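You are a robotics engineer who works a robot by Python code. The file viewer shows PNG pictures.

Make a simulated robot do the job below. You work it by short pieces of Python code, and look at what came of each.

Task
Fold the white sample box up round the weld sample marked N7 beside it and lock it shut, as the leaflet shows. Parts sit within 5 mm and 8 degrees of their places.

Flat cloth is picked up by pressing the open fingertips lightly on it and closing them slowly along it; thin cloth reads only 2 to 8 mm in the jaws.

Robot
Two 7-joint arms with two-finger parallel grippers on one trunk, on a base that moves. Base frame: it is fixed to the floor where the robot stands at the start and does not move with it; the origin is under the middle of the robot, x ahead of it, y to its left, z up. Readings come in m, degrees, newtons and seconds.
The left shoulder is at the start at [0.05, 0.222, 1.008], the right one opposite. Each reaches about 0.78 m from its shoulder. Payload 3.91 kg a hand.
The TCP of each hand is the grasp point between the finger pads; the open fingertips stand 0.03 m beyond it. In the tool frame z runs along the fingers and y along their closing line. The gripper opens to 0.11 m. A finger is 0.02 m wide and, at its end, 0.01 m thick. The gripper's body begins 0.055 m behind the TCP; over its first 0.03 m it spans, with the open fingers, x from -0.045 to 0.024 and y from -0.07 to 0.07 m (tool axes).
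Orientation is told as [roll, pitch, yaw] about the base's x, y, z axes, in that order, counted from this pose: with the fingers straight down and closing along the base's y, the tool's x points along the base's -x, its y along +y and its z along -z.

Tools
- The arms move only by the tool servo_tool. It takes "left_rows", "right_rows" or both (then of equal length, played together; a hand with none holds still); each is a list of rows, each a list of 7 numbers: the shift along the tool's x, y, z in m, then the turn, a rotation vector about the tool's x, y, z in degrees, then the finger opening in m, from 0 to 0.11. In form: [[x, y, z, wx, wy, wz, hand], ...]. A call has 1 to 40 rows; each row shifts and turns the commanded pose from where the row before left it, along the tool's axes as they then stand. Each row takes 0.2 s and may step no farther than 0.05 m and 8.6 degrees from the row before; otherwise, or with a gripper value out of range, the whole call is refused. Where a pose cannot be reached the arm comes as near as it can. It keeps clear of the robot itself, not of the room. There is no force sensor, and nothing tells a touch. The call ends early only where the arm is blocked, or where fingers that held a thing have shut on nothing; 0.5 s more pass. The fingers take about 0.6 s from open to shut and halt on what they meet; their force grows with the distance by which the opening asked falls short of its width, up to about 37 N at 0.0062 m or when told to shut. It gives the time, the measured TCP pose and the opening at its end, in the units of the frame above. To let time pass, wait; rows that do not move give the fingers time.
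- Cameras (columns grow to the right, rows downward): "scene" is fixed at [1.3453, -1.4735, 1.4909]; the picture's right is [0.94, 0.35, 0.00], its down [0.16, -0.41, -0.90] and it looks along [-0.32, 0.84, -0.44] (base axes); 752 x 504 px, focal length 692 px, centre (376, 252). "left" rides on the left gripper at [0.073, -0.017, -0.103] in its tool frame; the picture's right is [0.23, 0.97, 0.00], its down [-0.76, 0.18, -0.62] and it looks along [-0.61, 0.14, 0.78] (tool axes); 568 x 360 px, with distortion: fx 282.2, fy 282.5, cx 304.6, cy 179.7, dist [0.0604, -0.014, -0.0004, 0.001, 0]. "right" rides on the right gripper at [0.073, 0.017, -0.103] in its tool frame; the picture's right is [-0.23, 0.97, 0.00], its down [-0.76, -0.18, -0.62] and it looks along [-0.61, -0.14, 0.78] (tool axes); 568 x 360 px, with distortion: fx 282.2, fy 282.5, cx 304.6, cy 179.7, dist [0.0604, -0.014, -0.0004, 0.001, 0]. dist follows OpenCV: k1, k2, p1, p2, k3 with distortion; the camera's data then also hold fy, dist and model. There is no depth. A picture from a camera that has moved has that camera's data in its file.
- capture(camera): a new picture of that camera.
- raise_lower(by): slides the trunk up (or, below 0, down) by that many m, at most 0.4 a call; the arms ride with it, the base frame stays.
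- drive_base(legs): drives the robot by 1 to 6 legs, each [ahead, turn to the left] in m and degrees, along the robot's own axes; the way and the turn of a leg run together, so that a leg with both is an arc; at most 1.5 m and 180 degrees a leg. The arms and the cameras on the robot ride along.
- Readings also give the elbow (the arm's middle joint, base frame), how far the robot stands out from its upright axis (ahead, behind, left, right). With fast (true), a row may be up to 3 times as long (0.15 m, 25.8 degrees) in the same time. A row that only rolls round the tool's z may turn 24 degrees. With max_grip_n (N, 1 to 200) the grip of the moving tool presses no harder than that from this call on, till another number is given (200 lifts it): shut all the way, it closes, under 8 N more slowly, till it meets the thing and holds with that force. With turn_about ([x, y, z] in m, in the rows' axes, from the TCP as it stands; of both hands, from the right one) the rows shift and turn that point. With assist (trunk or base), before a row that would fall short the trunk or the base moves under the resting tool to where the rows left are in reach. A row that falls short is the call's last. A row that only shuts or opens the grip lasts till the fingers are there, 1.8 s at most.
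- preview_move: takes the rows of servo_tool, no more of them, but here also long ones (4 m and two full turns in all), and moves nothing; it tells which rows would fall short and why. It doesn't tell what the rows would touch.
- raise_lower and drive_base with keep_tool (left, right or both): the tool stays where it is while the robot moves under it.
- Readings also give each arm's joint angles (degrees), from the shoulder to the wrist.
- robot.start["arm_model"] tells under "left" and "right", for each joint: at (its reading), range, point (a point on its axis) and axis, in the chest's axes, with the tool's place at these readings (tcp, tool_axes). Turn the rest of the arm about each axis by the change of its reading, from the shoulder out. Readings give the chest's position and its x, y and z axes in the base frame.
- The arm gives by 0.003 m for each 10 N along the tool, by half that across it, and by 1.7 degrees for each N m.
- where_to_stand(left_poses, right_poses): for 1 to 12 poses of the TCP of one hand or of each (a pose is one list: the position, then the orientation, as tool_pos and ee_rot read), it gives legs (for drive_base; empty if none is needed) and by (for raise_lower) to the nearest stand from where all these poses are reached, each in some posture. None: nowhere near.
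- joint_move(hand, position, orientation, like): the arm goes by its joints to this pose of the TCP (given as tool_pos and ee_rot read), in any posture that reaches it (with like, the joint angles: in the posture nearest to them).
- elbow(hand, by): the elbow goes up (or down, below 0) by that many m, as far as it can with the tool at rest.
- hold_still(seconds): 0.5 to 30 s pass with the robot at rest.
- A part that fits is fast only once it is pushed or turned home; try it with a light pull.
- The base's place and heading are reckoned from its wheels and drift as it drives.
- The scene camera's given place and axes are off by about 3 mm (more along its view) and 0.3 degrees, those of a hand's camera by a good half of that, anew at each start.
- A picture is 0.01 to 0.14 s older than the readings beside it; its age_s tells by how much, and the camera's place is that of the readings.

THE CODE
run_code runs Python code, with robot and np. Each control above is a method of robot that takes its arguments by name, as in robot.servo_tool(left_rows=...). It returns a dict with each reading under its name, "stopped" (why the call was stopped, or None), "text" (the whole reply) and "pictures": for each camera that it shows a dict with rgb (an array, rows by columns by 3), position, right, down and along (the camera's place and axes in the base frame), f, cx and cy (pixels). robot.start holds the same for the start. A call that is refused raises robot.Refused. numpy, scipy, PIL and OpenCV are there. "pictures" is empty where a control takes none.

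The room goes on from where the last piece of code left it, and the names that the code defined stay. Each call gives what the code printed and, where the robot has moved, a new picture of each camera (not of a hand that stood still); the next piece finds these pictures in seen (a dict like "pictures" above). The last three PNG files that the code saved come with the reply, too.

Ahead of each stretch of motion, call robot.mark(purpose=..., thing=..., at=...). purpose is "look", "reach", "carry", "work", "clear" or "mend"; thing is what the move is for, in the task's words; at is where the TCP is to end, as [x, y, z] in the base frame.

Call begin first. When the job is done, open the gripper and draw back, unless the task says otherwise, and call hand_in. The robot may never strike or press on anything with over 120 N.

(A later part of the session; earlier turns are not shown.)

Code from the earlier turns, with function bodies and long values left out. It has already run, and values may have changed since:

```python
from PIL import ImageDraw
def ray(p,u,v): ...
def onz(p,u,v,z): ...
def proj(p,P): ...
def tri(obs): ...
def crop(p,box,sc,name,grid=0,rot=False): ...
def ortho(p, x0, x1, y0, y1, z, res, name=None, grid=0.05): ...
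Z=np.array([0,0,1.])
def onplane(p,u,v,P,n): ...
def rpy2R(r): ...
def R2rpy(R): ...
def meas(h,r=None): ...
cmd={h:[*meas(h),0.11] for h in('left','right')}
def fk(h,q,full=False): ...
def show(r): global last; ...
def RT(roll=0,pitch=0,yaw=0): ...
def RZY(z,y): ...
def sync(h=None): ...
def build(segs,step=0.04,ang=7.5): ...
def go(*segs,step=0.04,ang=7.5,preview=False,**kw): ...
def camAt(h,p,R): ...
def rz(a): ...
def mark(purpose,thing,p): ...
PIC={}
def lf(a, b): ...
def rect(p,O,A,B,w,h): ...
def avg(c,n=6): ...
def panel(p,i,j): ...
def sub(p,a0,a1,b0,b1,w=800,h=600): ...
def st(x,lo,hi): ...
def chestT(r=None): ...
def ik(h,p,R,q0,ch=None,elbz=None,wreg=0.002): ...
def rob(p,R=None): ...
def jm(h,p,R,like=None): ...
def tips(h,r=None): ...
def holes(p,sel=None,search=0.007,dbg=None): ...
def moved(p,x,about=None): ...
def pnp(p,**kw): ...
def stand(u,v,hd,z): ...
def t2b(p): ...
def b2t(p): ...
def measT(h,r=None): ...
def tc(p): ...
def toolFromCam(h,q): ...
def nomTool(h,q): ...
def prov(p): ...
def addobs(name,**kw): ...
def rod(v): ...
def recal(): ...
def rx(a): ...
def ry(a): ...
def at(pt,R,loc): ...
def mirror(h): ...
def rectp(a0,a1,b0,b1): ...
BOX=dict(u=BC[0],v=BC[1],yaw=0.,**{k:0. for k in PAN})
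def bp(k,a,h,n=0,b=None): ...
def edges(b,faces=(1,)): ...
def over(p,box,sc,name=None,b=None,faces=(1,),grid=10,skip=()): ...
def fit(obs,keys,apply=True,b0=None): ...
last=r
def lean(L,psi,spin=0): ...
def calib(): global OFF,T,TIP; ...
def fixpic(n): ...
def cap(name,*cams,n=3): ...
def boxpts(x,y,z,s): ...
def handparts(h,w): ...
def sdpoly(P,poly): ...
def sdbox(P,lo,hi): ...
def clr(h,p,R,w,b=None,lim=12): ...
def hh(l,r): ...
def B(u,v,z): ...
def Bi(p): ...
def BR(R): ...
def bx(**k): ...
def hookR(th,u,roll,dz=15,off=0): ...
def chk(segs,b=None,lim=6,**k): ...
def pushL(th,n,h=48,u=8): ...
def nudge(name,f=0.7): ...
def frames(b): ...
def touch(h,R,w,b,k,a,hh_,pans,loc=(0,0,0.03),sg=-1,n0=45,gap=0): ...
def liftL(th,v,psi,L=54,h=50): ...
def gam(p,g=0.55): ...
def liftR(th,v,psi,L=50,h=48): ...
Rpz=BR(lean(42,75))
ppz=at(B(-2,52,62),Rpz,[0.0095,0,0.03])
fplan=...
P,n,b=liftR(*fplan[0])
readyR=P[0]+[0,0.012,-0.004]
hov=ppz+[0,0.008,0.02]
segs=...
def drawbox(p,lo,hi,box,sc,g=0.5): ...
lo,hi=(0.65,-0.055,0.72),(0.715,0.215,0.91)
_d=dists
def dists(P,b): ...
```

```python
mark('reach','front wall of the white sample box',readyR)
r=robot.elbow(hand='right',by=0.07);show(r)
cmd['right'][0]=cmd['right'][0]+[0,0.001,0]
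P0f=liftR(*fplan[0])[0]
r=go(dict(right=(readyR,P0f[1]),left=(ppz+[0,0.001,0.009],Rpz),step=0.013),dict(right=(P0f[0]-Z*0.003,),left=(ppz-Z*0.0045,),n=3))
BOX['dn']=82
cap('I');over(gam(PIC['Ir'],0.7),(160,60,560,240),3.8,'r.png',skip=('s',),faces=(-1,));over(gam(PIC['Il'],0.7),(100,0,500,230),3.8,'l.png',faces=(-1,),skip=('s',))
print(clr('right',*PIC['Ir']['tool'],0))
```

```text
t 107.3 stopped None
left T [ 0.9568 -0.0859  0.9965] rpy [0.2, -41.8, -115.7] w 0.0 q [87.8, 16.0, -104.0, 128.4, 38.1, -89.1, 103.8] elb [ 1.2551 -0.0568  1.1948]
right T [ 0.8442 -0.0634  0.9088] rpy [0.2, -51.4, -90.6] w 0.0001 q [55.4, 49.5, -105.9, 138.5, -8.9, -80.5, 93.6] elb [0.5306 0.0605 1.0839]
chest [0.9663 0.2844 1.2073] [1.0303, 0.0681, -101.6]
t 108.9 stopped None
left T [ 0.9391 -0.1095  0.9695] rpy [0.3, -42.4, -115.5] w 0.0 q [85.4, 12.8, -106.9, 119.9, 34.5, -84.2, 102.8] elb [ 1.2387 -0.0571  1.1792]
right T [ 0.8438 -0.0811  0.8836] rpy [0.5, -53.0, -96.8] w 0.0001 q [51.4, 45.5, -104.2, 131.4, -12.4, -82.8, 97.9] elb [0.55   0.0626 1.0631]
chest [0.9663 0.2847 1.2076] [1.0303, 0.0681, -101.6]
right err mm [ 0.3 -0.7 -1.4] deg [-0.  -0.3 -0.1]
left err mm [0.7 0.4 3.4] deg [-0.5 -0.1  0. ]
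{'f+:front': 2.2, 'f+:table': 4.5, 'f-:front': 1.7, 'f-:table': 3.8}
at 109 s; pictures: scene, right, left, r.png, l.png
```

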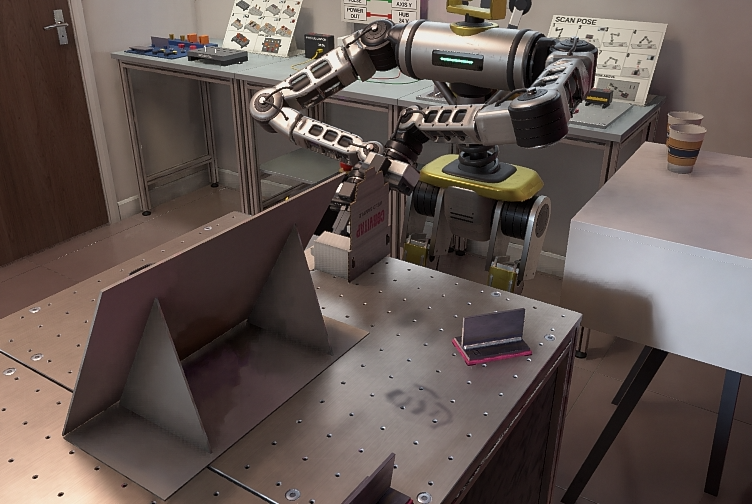

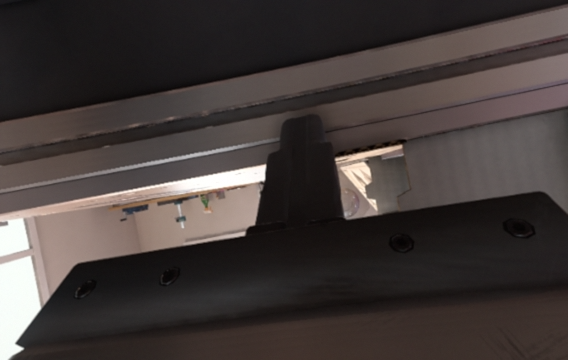

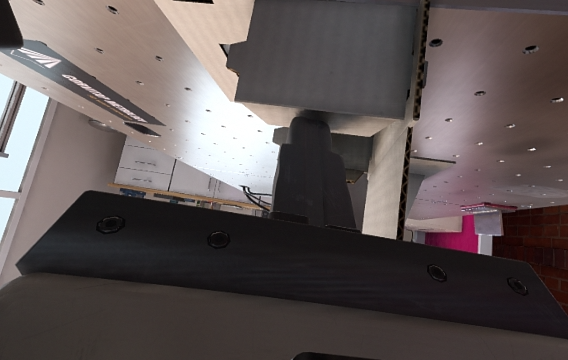

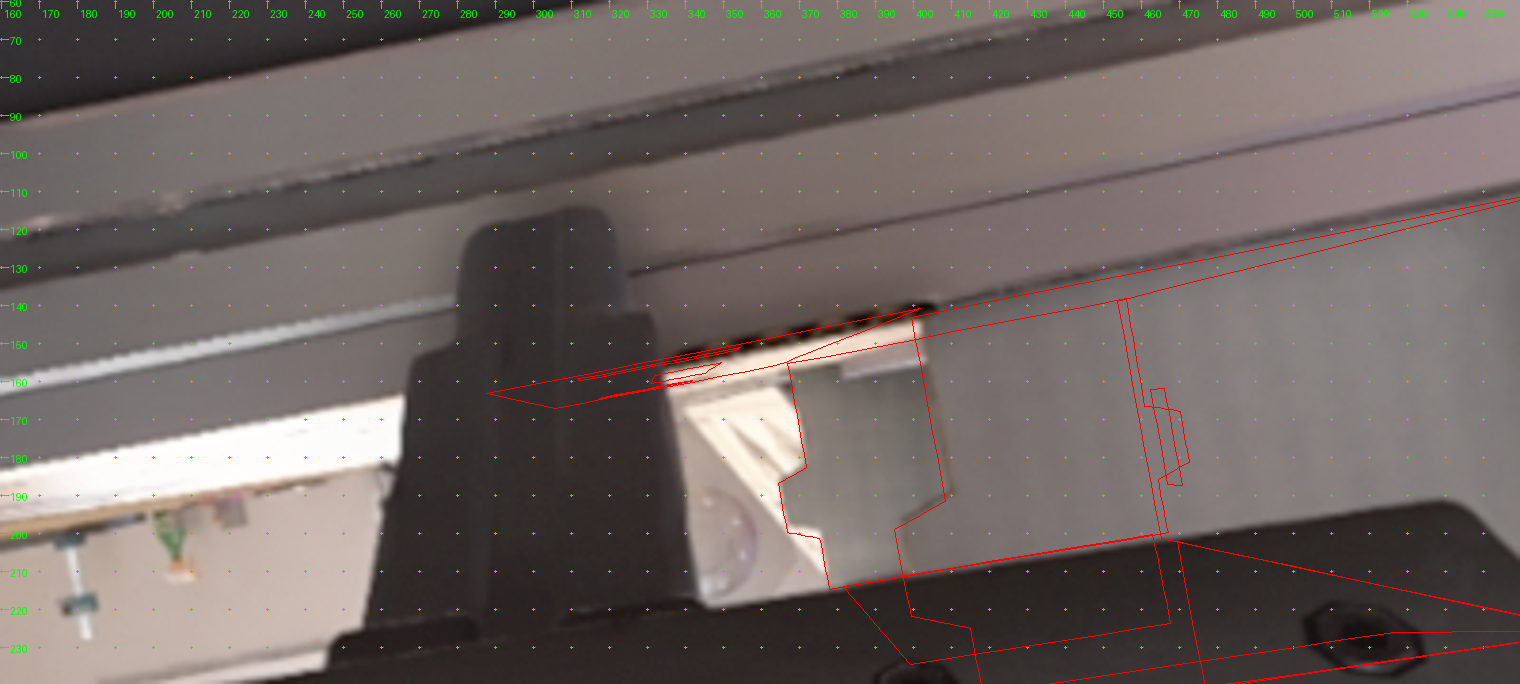

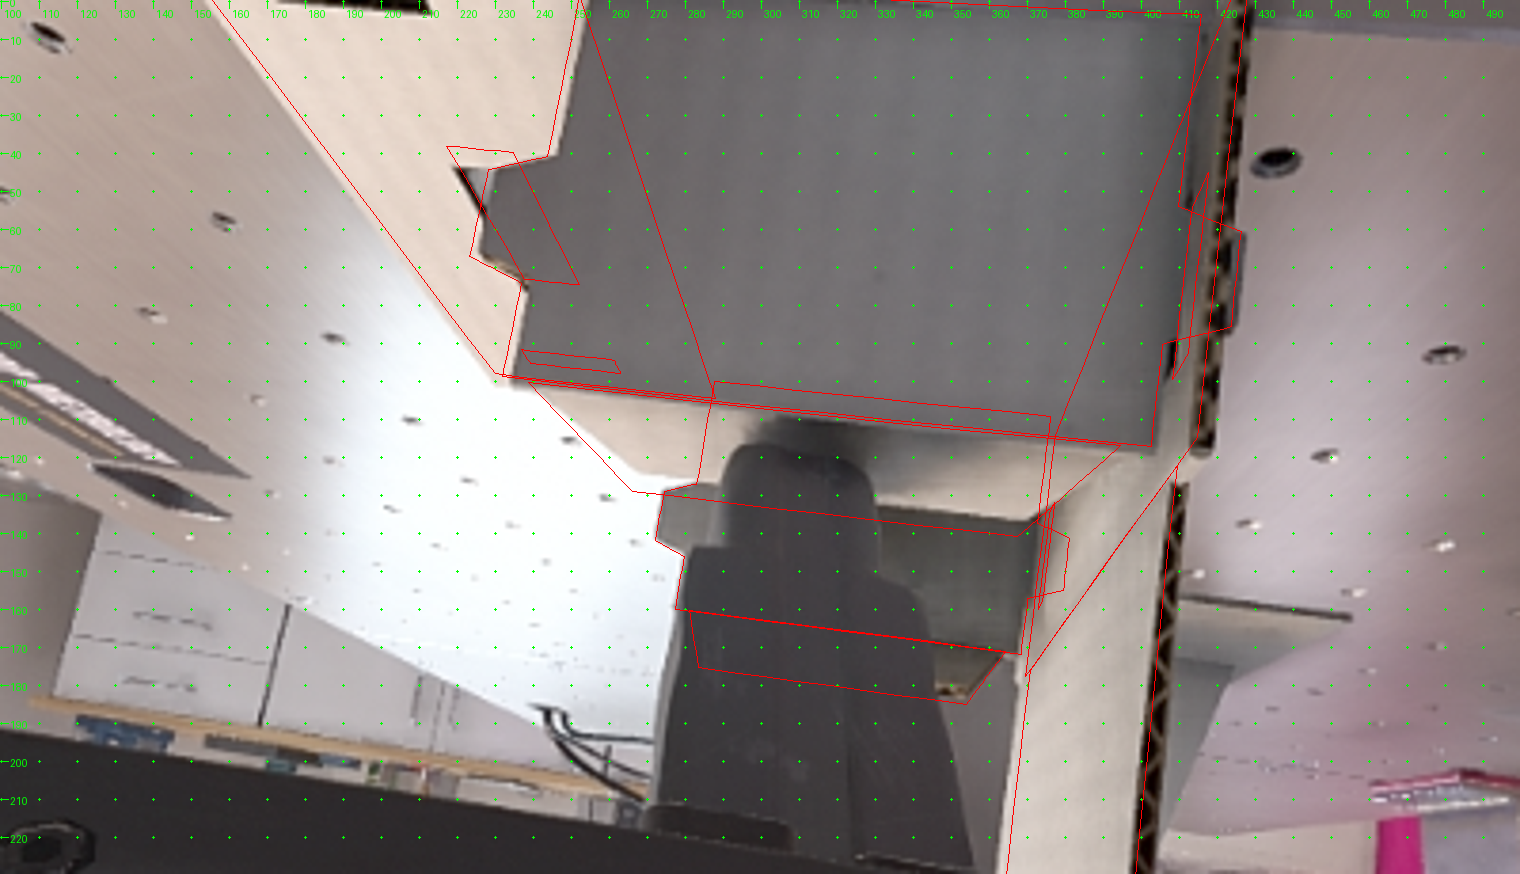

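```python
BOX['u']=0.9397;BOX['dn']=88;BOX['df']=58
fplan=[(4,72.5,94,53),(10,71,95,53),(17,69,97,53),(24,66,100,52),(32,63,105,51),(40,60,111,50),(47,55,118,49),(54,49,126,48),(60,43,133,47),(65,39,139,46),(69,37,143,46)]
segs=[dict(right=liftR(*a)[0]) for a in fplan]
for a in fplan[4:]+[(80,36,145,46),(91,36,145,46)]:
    P,n,b=liftR(*a);print(a,clr('right',*P,b,20),hh(cmd['left'],P))
mark('work','front wall of the white sample box',liftR(90,36,145,46)[0][0])
r=go(*segs)
BOX['front']=71
cap('J');over(gam(PIC['Jr'],0.7),(160,20,500,220),4.5,'r.png',skip=('s','back','lid','dn','df'),faces=(-1,));over(gam(PIC['Jl'],0.7),(150,0,450,200),4.5,'l.png',skip=('s','dn','df'))
```

```text
(32, 63, 105, 51) {'f+:front': 0.0, 'f+:table': 6.6, 'f-:front': 2.9, 'f-:table': 5.1} 25.2
(40, 60, 111, 50) {'f+:front': 0.0, 'f+:table': 9.8, 'f-:front': 6.4, 'f-:table': 9.2} 25.6
(47, 55, 118, 49) {'f+:front': -0.0, 'f+:table': 16.1, 'f-:front': 7.7, 'f-:table': 16.1} 26.9
(54, 49, 126, 48) {'f+:front': -0.0, 'f-:front': 6.8} 27.7
(60, 43, 133, 47) {'f+:front': 0.0, 'f-:front': 6.0} 29.4
(65, 39, 139, 46) {'f+:front': 0.0, 'f-:front': 5.2} 30.8
(69, 37, 143, 46) {'f+:front': 0.0, 'f-:front': 4.5} 31.6
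(80, 36, 145, 46) {'f+:near': 16.5, 'f+:front': 0.0, 'f-:front': 4.0} 23.4
(91, 36, 145, 46) {'f+:near': 10.2, 'f+:dn': 11.3, 'f+:front': 0.0, 'f-:dn': 17.8, 'f-:front': 4.0} 13.2
t 111.7 stopped None
left T [ 0.9384 -0.1105  0.9694] rpy [0.3, -42.8, -115.3] w 0.0 q [85.4, 12.8, -106.8, 119.8, 34.3, -84.3, 102.9] elb [ 1.2387 -0.0571  1.1792]
right T [ 0.8474 -0.1276  0.9408] rpy [0.2, -46.0, -47.3] w 0.0001 q [93.9, 57.6, -124.5, 123.7, 41.8, -20.9, 40.4] elb [0.5029 0.0568 1.2071]
chest [0.9663 0.2837 1.2073] [1.0303, 0.0681, -101.6]
right err mm [-1.3 -0.5 -0.7] deg [ 0.1 -0.1  0.2]
at 112 s; pictures: scene, right, r.png, l.png
```

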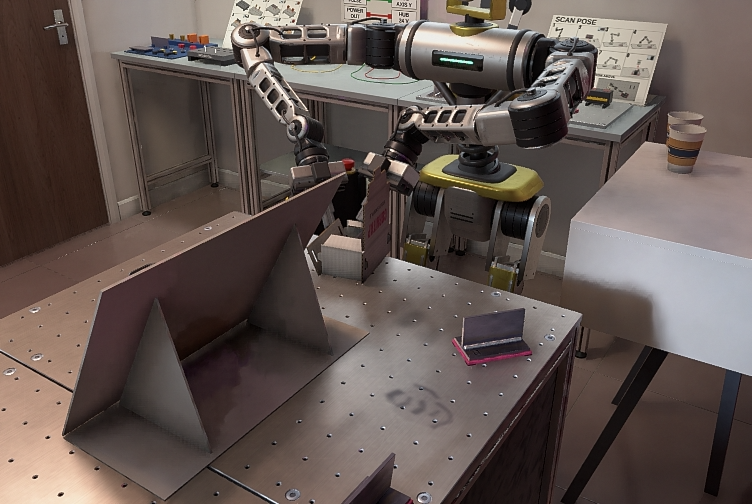

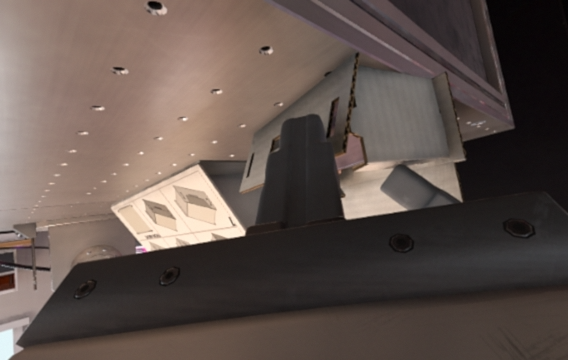

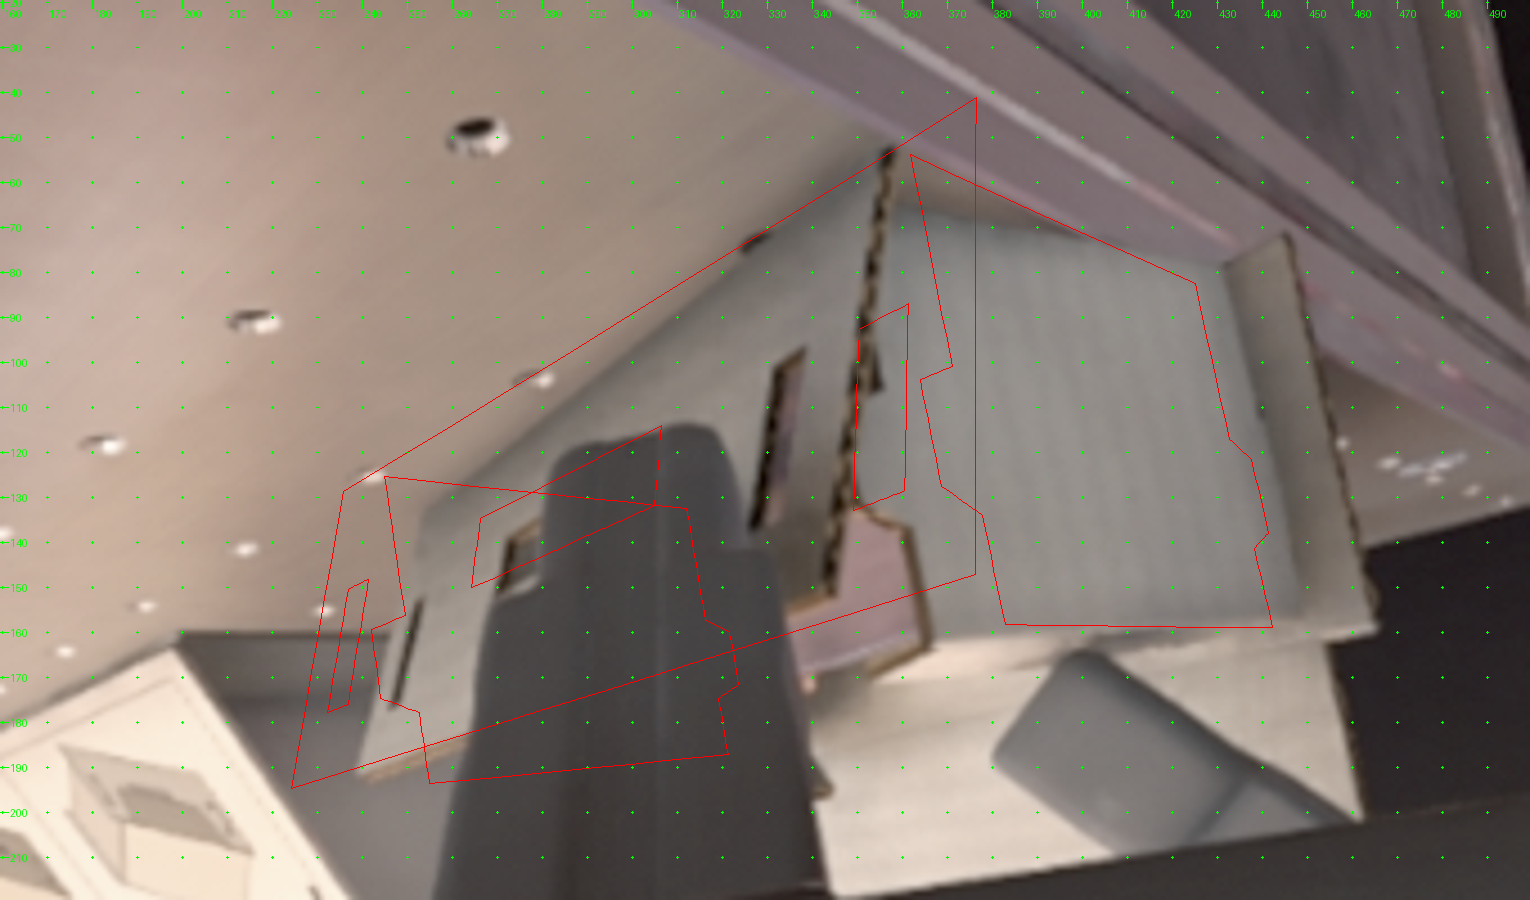

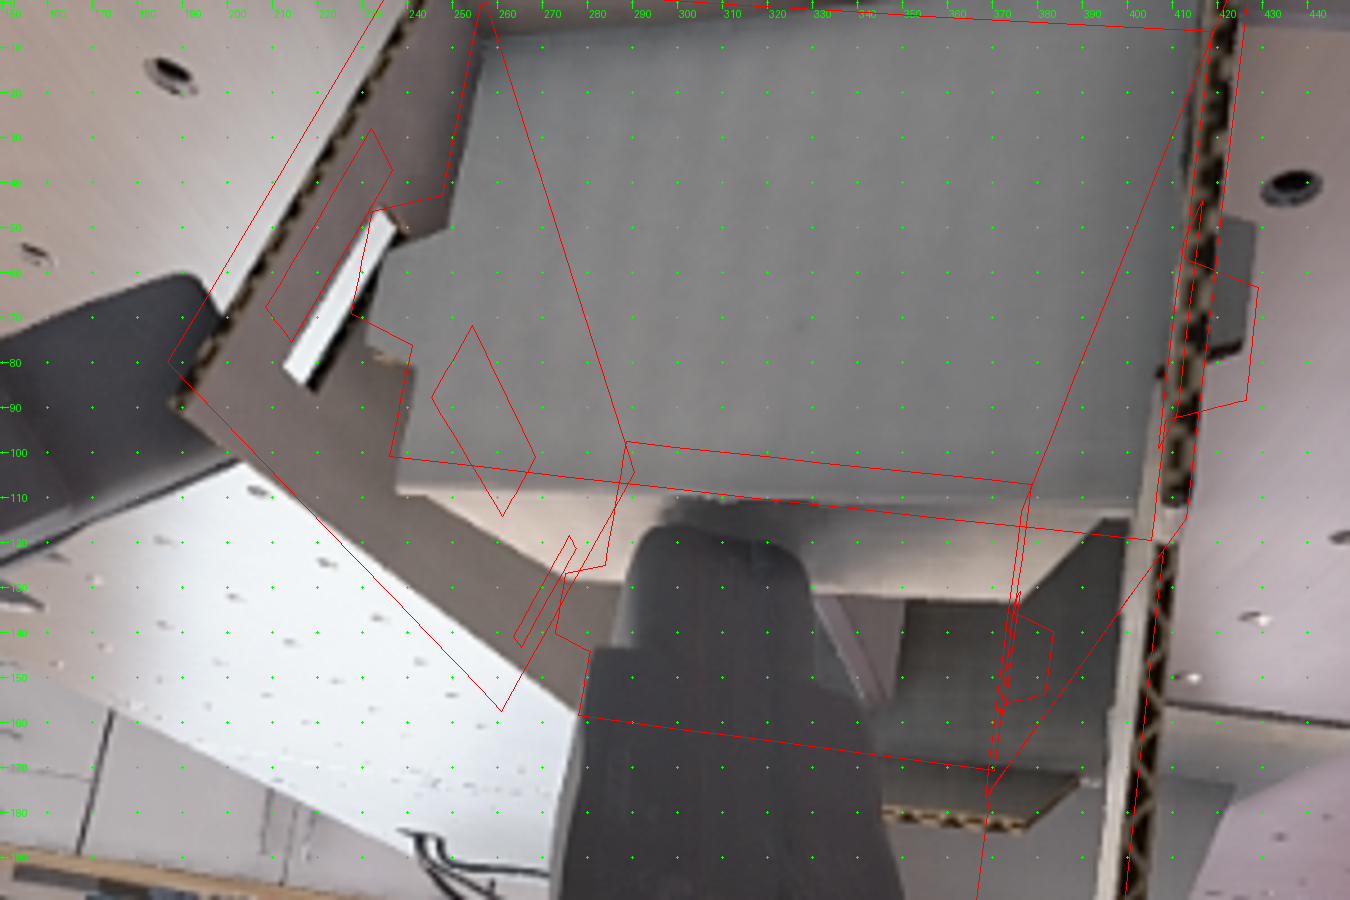

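```python
R_,L_,s_=PIC['Jr'],PIC['Jl'],PIC['Js']
BOX['yaw']=12
ob=[(R_,'front',71,0,0,357.5,52.5),(R_,'front',71,60,0,343.5,152.5),(R_,'front',-71,60,-1.3,239,191),(R_,'front',-71,0,-1.3,253.5,134),(R_,'back',-71,0,0,445.5,71.5),(R_,'back',-71,63,0,465.5,159.5),(R_,'near',-41.5,59,-1.3,366.5,162.5),(R_,'front',62.2,23.3,-1.3,338.5,96.3),(R_,'front',55.2,47.3,-1.3,326,137.7),
(L_,'near',-41.5,59,-1.3,237.7,107.5),(L_,'near',-49.3,29.8,-1.3,235.5,54),(L_,'near',49.3,29.8,-1.3,428.7,49.5),(L_,'near',49.3,42.6,-1.3,425.5,75),(L_,'back',-71,63,0,411,112),(L_,'front',71,60,0,188.5,89.5)]
fit(ob,['u','v','yaw','front','near'])
print('left tip',Bi(L_['tool'][0]+L_['tool'][1]@[0.0095,0,0.03]),'right tip',Bi(R_['tool'][0]+R_['tool'][1]@[0,0,0.03]),clr('right',*R_['tool'],0),clr('left',*L_['tool'],0))
over(s_,(290,140,470,310),6,'s.png',faces=(-1,));over(gam(R_,0.7),(200,30,480,210),5,'r.png',skip=('lid','dn','df'),faces=(-1,))
```

```text
{'u': 0.9491, 'v': -0.1757, 'yaw': 12.4, 'front': 67.3, 'near': 88.2} res [ 0.1 -0.6 -0.2  1.  -1.1  2.5 -0.6 -0.4  0.9 -0.   0.4 -0.3  0.5 -0.2
  0.9 -1.3 -0.9  0.9 -0.2 -1.5  0.2  2.2  1.6  0.4  1.8  1.3 -2.6 -1.1
 -0.2  0.9]
left tip [-3.  53.8 61.3] right tip [-73.7  53.1  40.3] {'f+:front': -1.0, 'f-:front': 5.1} {'f+:near': 5.6, 'f+:dn': 1.0, 'f+:sample': 9.6, 'f-:near': 3.2, 'f-:dn': 1.2, 'f-:sample': 10.3, 'body:lid': 4.4}
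at 112 s; pictures: s.png, r.png
```

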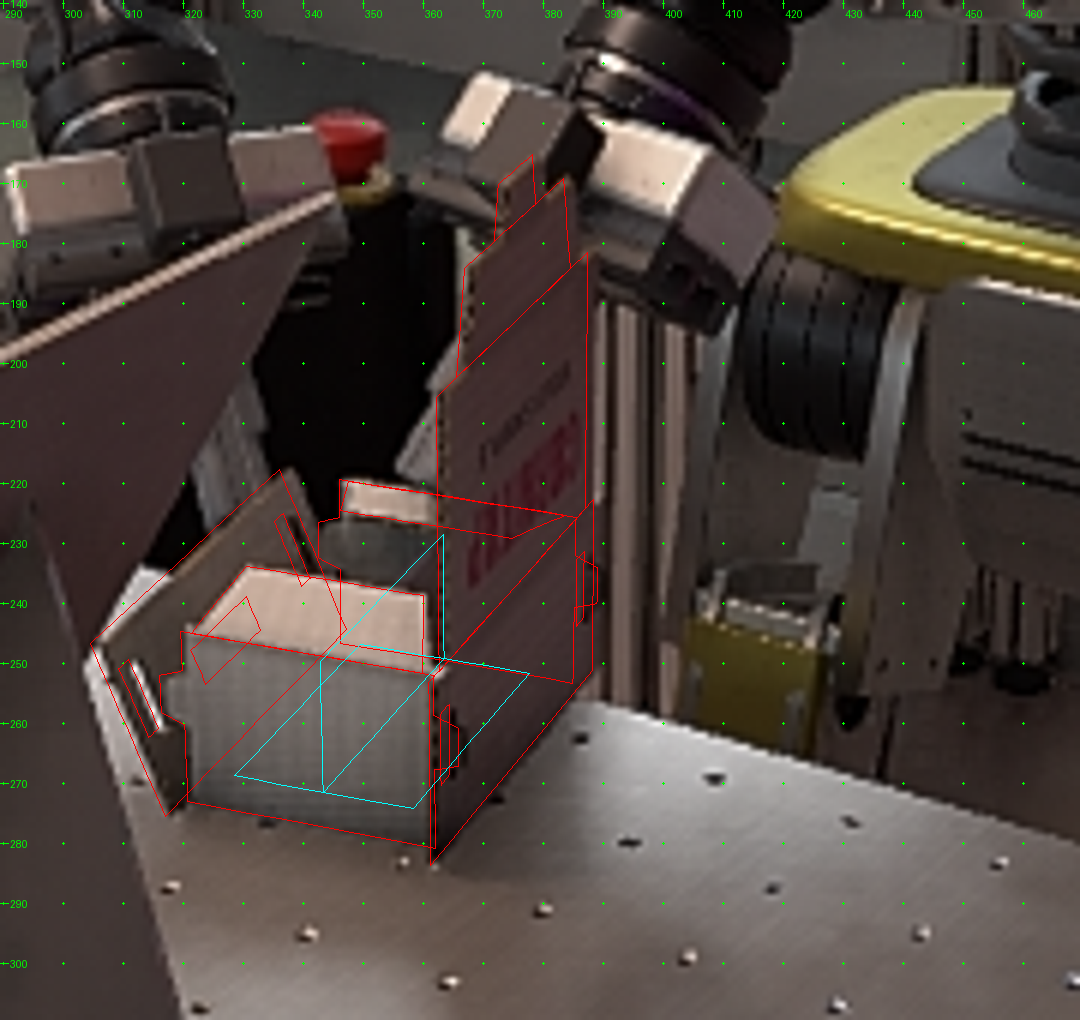

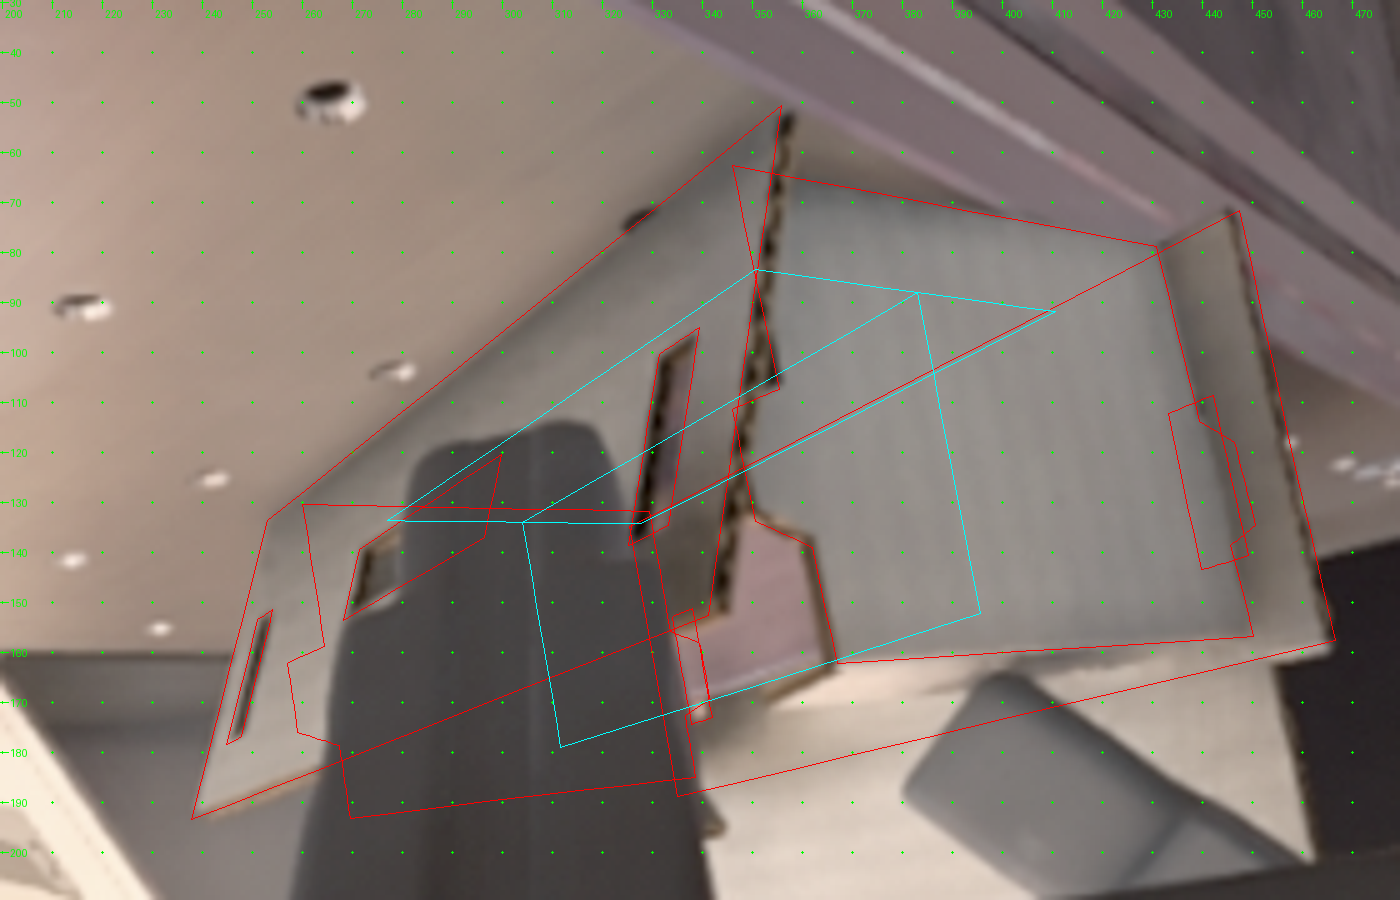

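```python
fp=[(71,52,133,46,47),(75,51,134,46,47),(79,50,135,46,46.5),(82,50,135,46,46)]
for a in fp+[(90,50,135,46,46)]:
    P,n,b=liftR(*a);print(a,clr('right',*P,b,20),hh(cmd['left'],P))
segs=[dict(right=liftR(*a)[0]) for a in fp];segs[0]['left']=(cmd['left'][0]+BR(np.eye(3))@[0,-0.0015,0],);segs[0]['n']=2
mark('work','front wall of the white sample box',liftR(90,50,135,46,46)[0][0])
r=go(*segs)
BOX['front']=82;BOX['near']=89.5
cap('K');over(gam(PIC['Kr'],0.7),(200,20,500,220),4.5,'r.png',skip=('s','lid','dn','df'),faces=(-1,));over(PIC['Ks'],(290,140,470,310),5,'s.png',faces=(-1,))
```

```text
(71, 52, 133, 46, 47) {'f+:near': 14.2, 'f+:front': -0.0, 'f-:front': 6.0} 30.5
(75, 51, 134, 46, 47) {'f+:near': 12.5, 'f+:front': -0.0, 'f-:near': 19.4, 'f-:front': 5.7} 27.8
(79, 50, 135, 46, 46.5) {'f+:near': 10.2, 'f+:dn': 18.3, 'f+:front': 0.0, 'f-:near': 17.2, 'f-:front': 5.5} 25.1
(82, 50, 135, 46, 46) {'f+:near': 8.2, 'f+:dn': 15.6, 'f+:front': 0.0, 'f-:near': 15.1, 'f-:front': 5.4} 22.3
(90, 50, 135, 46, 46) {'f+:near': 2.7, 'f+:dn': 8.3, 'f+:front': -0.0, 'f-:near': 9.6, 'f-:dn': 16.4, 'f-:front': 5.0} 14.7
t 113.2 stopped None
left T [ 0.9385 -0.1106  0.9696] rpy [0.3, -42.4, -115.3] w 0.0 q [85.5, 13.0, -106.7, 119.8, 34.5, -84.0, 102.6] elb [ 1.238  -0.0544  1.1799]
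right T [ 0.8579 -0.13    0.9468] rpy [0.1, -45.7, -45.0] w 0.0001 q [96.5, 54.6, -126.2, 122.7, 45.5, -19.8, 38.3] elb [0.5123 0.0449 1.2174]
chest [0.9661 0.2839 1.2073] [1.0303, 0.0681, -101.6]
right err mm [-2.3 -1.6  1.6] deg [ 0.2  0.2 -0.3]
left err mm [-0.3  0.8  3.5] deg [-0.5 -0.1  0.2]
at 113 s; pictures: scene, right, r.png, s.png
```

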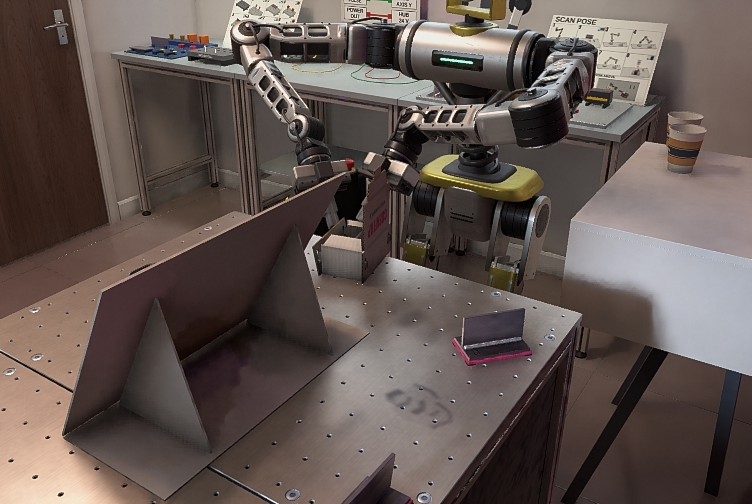

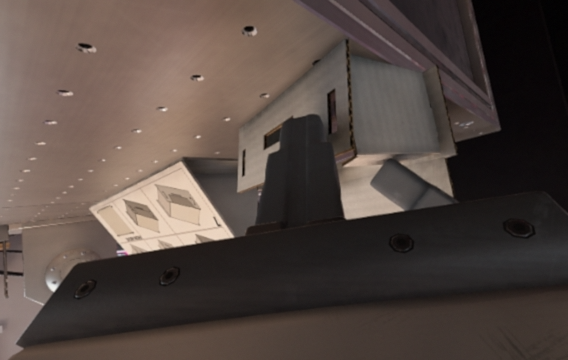

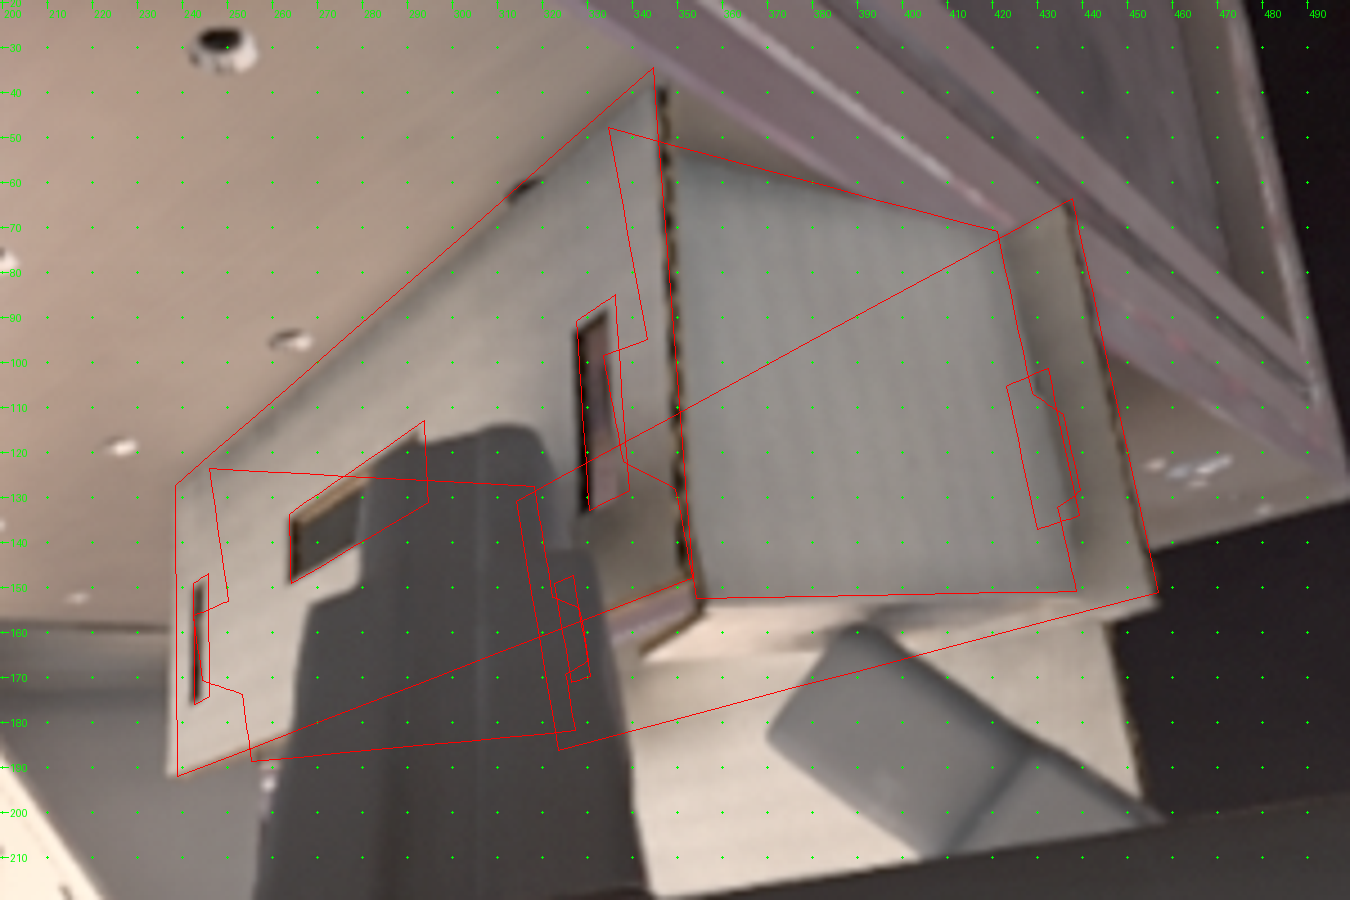

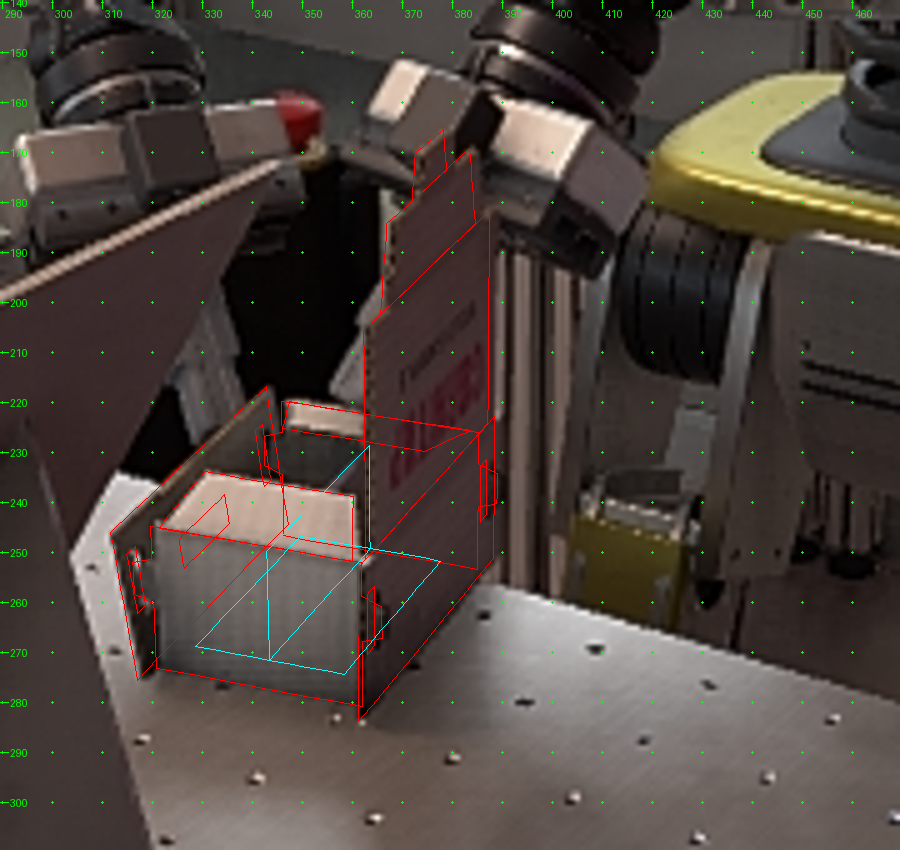

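```python
fp=[(85,49.5,135,46,46),(88,49,135,46,46),(91,49,135,46,45.5),(93.5,49,135,46,45.5),(94.5,49,135,46,45.5)]
r=go(*[dict(right=liftR(*a)[0]) for a in fp])
BOX['front']=90
cap('L');over(gam(PIC['Lr'],0.7),(200,10,500,210),4.5,'r.png',skip=('s','lid','dn','df'),faces=(-1,));over(PIC['Ls'],(290,140,470,310),5,'s.png',faces=(-1,));over(gam(PIC['Ll'],0.7),(150,0,450,200),4,'l.png',skip=('s','dn','df'))
```

```text
t 114.7 stopped None
left T [ 0.9396 -0.1114  0.9689] rpy [0.5, -42.4, -115.5] w 0.0 q [85.5, 13.0, -106.7, 119.9, 34.7, -84.3, 102.6] elb [ 1.238  -0.0544  1.1799]
right T [ 0.8686 -0.1285  0.948 ] rpy [-0.2, -45.9, -44.9] w 0.0001 q [94.4, 53.7, -123.5, 123.1, 43.4, -22.0, 40.5] elb [0.5152 0.0395 1.2131]
chest [0.9659 0.2838 1.2073] [1.0303, 0.0681, -101.6]
right err mm [-3.2 -1.7  0.6] deg [-0.1  0.2 -0.4]
at 115 s; pictures: scene, right, r.png, s.png, l.png
```

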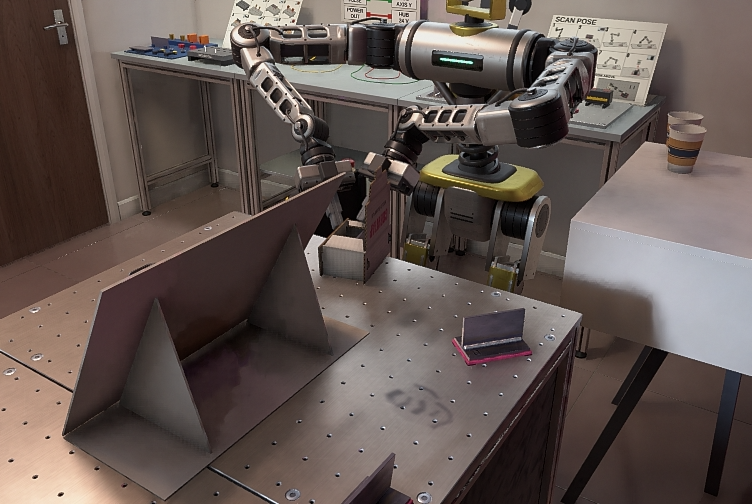

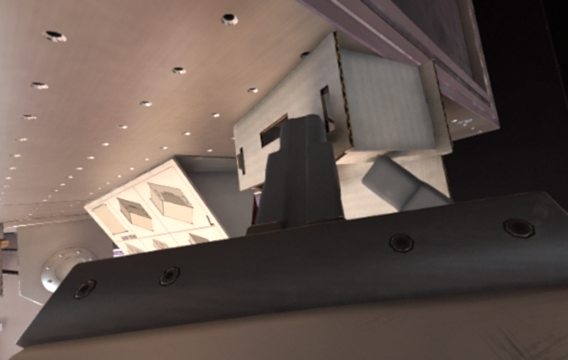

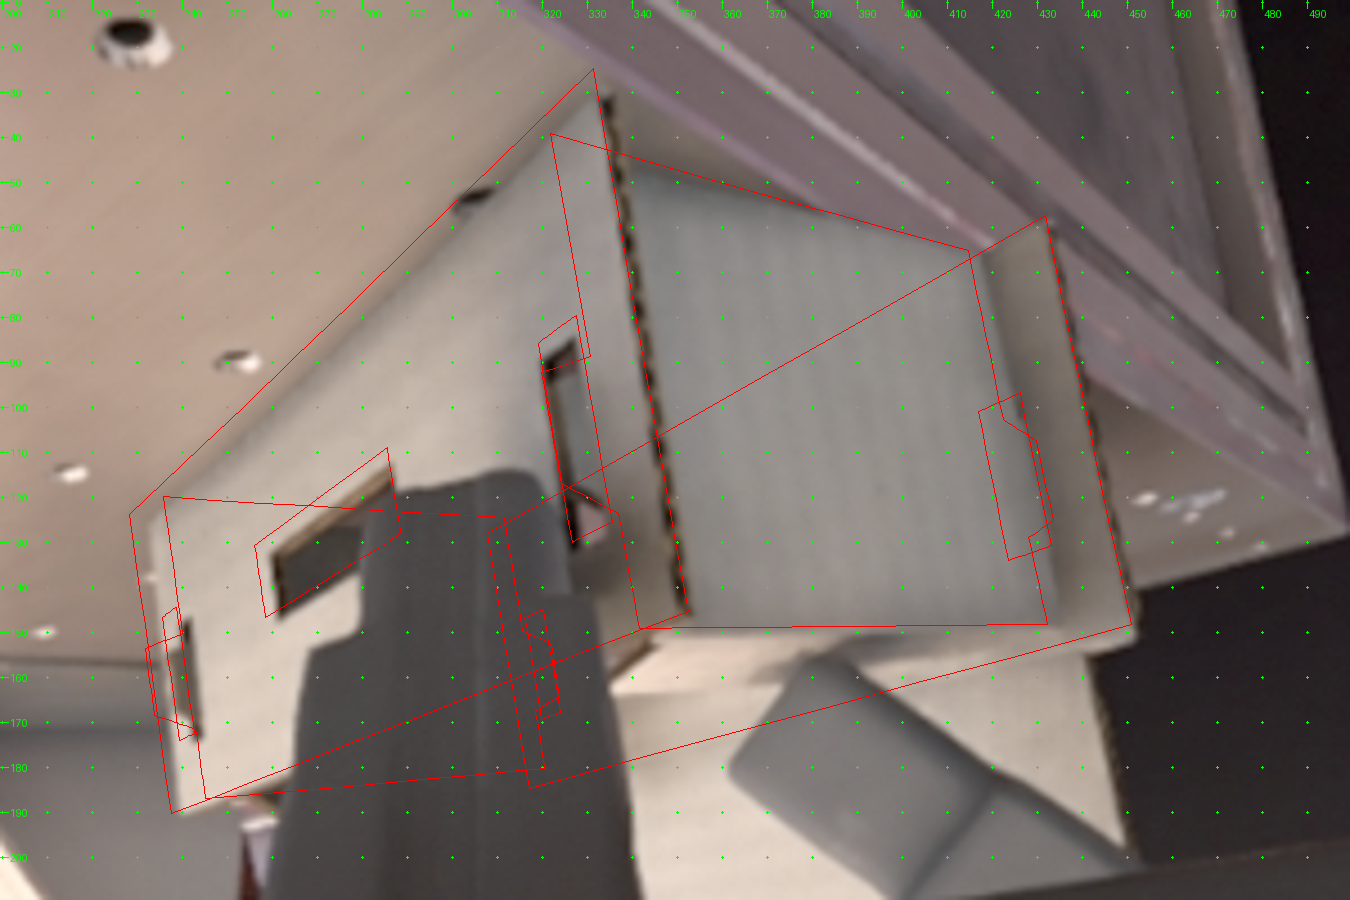

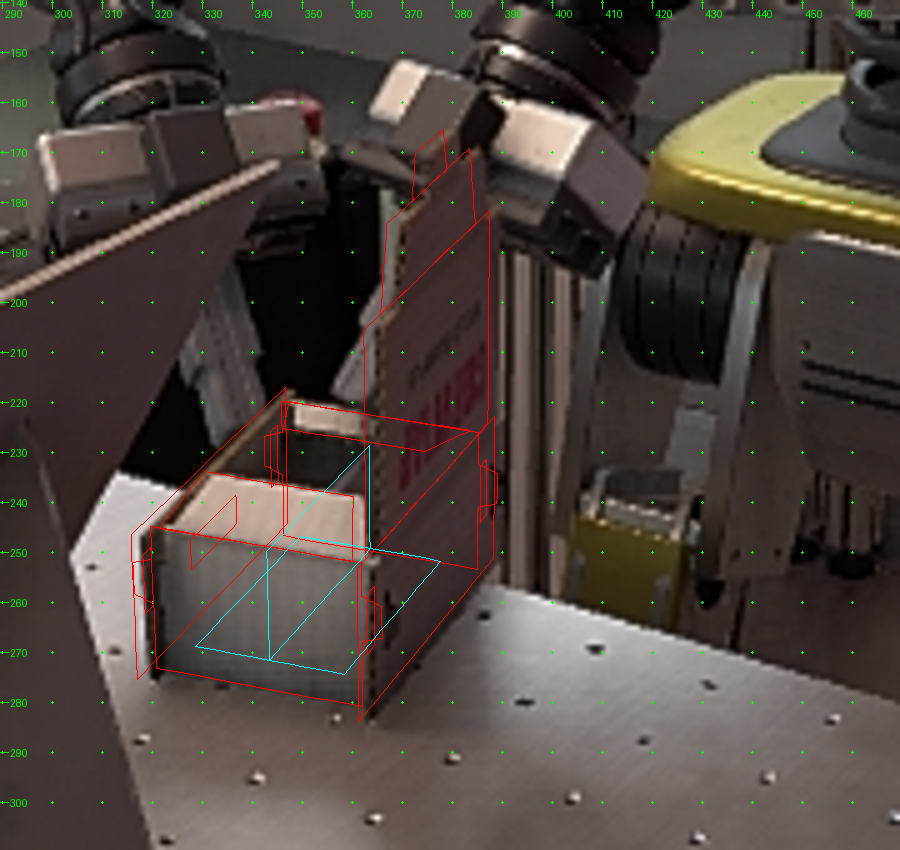

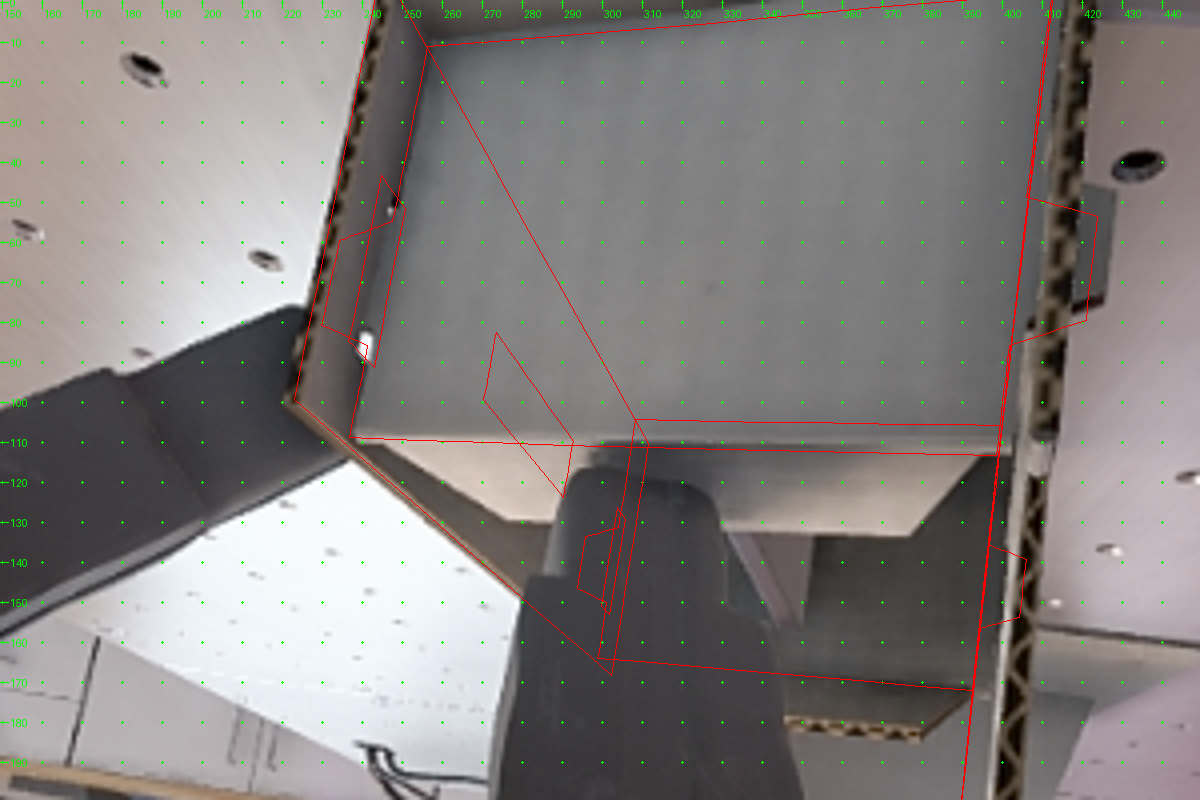

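```python
R_,L_,s_=PIC['Lr'],PIC['Ll'],PIC['Ls']
ob=[(R_,'front',71,0,0,334.5,30.5),(R_,'front',71,60,0,351.5,146.5),(R_,'front',-71,60,-1.3,238.5,190),(R_,'front',-71,0,-1.3,233,125),(R_,'back',-71,0,0,432.5,59),(R_,'back',-71,63,0,452,151),
(L_,'near',-41.5,59,-1.3,237,108),(L_,'near',49.3,29.8,-1.3,428.7,47.5),(L_,'near',49.3,42.6,-1.3,425.5,73),(L_,'back',-71,63,0,411,109),(L_,'front',71,60,0,221.5,99),(s_,'back',71,0,-1.3,364,283.3),(s_,'front',-71,0,-1.3,319.7,275),(s_,'lid',63,88,-1.3,365.3,204.5)]
fit(ob,['u','v','yaw','front','near'])
BOX.update(front=90,near=89.5,far=89.5,dn=58,df=58)
Rf=BR(lean(48,180));pfl=at(B(-20,0,55.5),Rf,[0.0095,0,0.03])
print(clr('right',pfl,Rf,0.072,bx(dn=104,df=104),20),ik('right',pfl,Rf,last['right_joint angles']))
for a in(30,35,40,45): print(a,clr('right',pfl,Rf,0.072,bx(dn=104,df=104,lid=a),15))
def lidL(a,L=48,psi=0,h=66,w=0.07):
    R=BR(lean(L,psi));b=bx(lid=a);p,n=touch('left',R,w,b,'lid',0,h,('lid','tuck','tongue'));return (p,R,w),n,b
for a in(0,45,90):
    P,n,b=lidL(a);print(a,n,clr('left',*P,b,15),ik('left',*P[:2],[90,45,-120,118,15,-15,68]))
```

```text
{'u': 0.9525, 'v': -0.1756, 'yaw': 13.5, 'front': 87.5, 'near': 87.8} res [-0.2 -2.1 -0.4 -0.3  0.6  0.3 -0.3 -0.3  0.  -1.5 -0.1 -1.2  0.7 -1.5
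  1.6  0.3  2.1  1.2 -2.8  0.3 -0.1  1.6 -0.3  0.9 -0.8  1.3 -0.6  1.5]
{'f+:near': 12.1, 'f+:dn': -0.1, 'f+:front': 10.9, 'f+:sample': 15.6, 'f-:far': 12.1, 'f-:df': -0.1, 'f-:front': 10.9, 'f-:sample': 15.6} (array([ 107. ,   22.1, -143.8,   82.8,    6.8,   44.7,   68.6]), 0.0, array([ 0.645, -0.041,  1.274]))
30 {'f+:near': 12.1, 'f+:dn': -0.1, 'f+:front': 10.9, 'f-:far': 12.1, 'f-:df': -0.1, 'f-:front': 10.9}
35 {'f+:near': 12.1, 'f+:dn': -0.1, 'f+:front': 10.9, 'f-:far': 12.1, 'f-:df': -0.1, 'f-:front': 10.9}
40 {'f+:near': 12.1, 'f+:dn': -0.1, 'f+:front': 10.9, 'f-:far': 12.1, 'f-:df': -0.1, 'f-:front': 10.9, 'body:tuck': 14.7, 'body:tongue': 9.8}
45 {'f+:near': 12.1, 'f+:dn': -0.1, 'f+:front': 10.9, 'f-:far': 12.1, 'f-:df': -0.1, 'f-:front': 10.9, 'body:tuck': 11.4, 'body:tongue': -1.1}
0 7.6567407604093844 {'f+:lid': -0.0, 'f+:tuck': 11.1, 'f-:lid': -0.0, 'f-:tuck': 11.1} (array([ 114.2,   40.5, -131.2,  110.8,  140.3,  -18.3,  -49.8]), 0.0, array([1.372, 0.016, 1.292]))
45 1.7971915843079387 {'f+:lid': -0.0, 'f+:tuck': 12.6, 'f-:lid': -0.0, 'f-:tuck': 12.6} (array([ 109.2,   30.5, -128.6,  105.1,  136. ,  -14. ,  -42.1]), 0.0, array([ 1.328, -0.017,  1.283]))
90 8.359875842035251 {'f+:far': 14.8, 'f+:df': -1.3, 'f+:lid': -0.0, 'f-:near': 14.8, 'f-:dn': -1.3, 'f-:lid': -0.0} (array([  99.8,   27.8, -124.1,  100.4,  120.8,  -13.3,  -31.6]), 0.0, array([ 1.315, -0.033,  1.242]))
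at 115 s; pictures: none, as the robot has not moved
```

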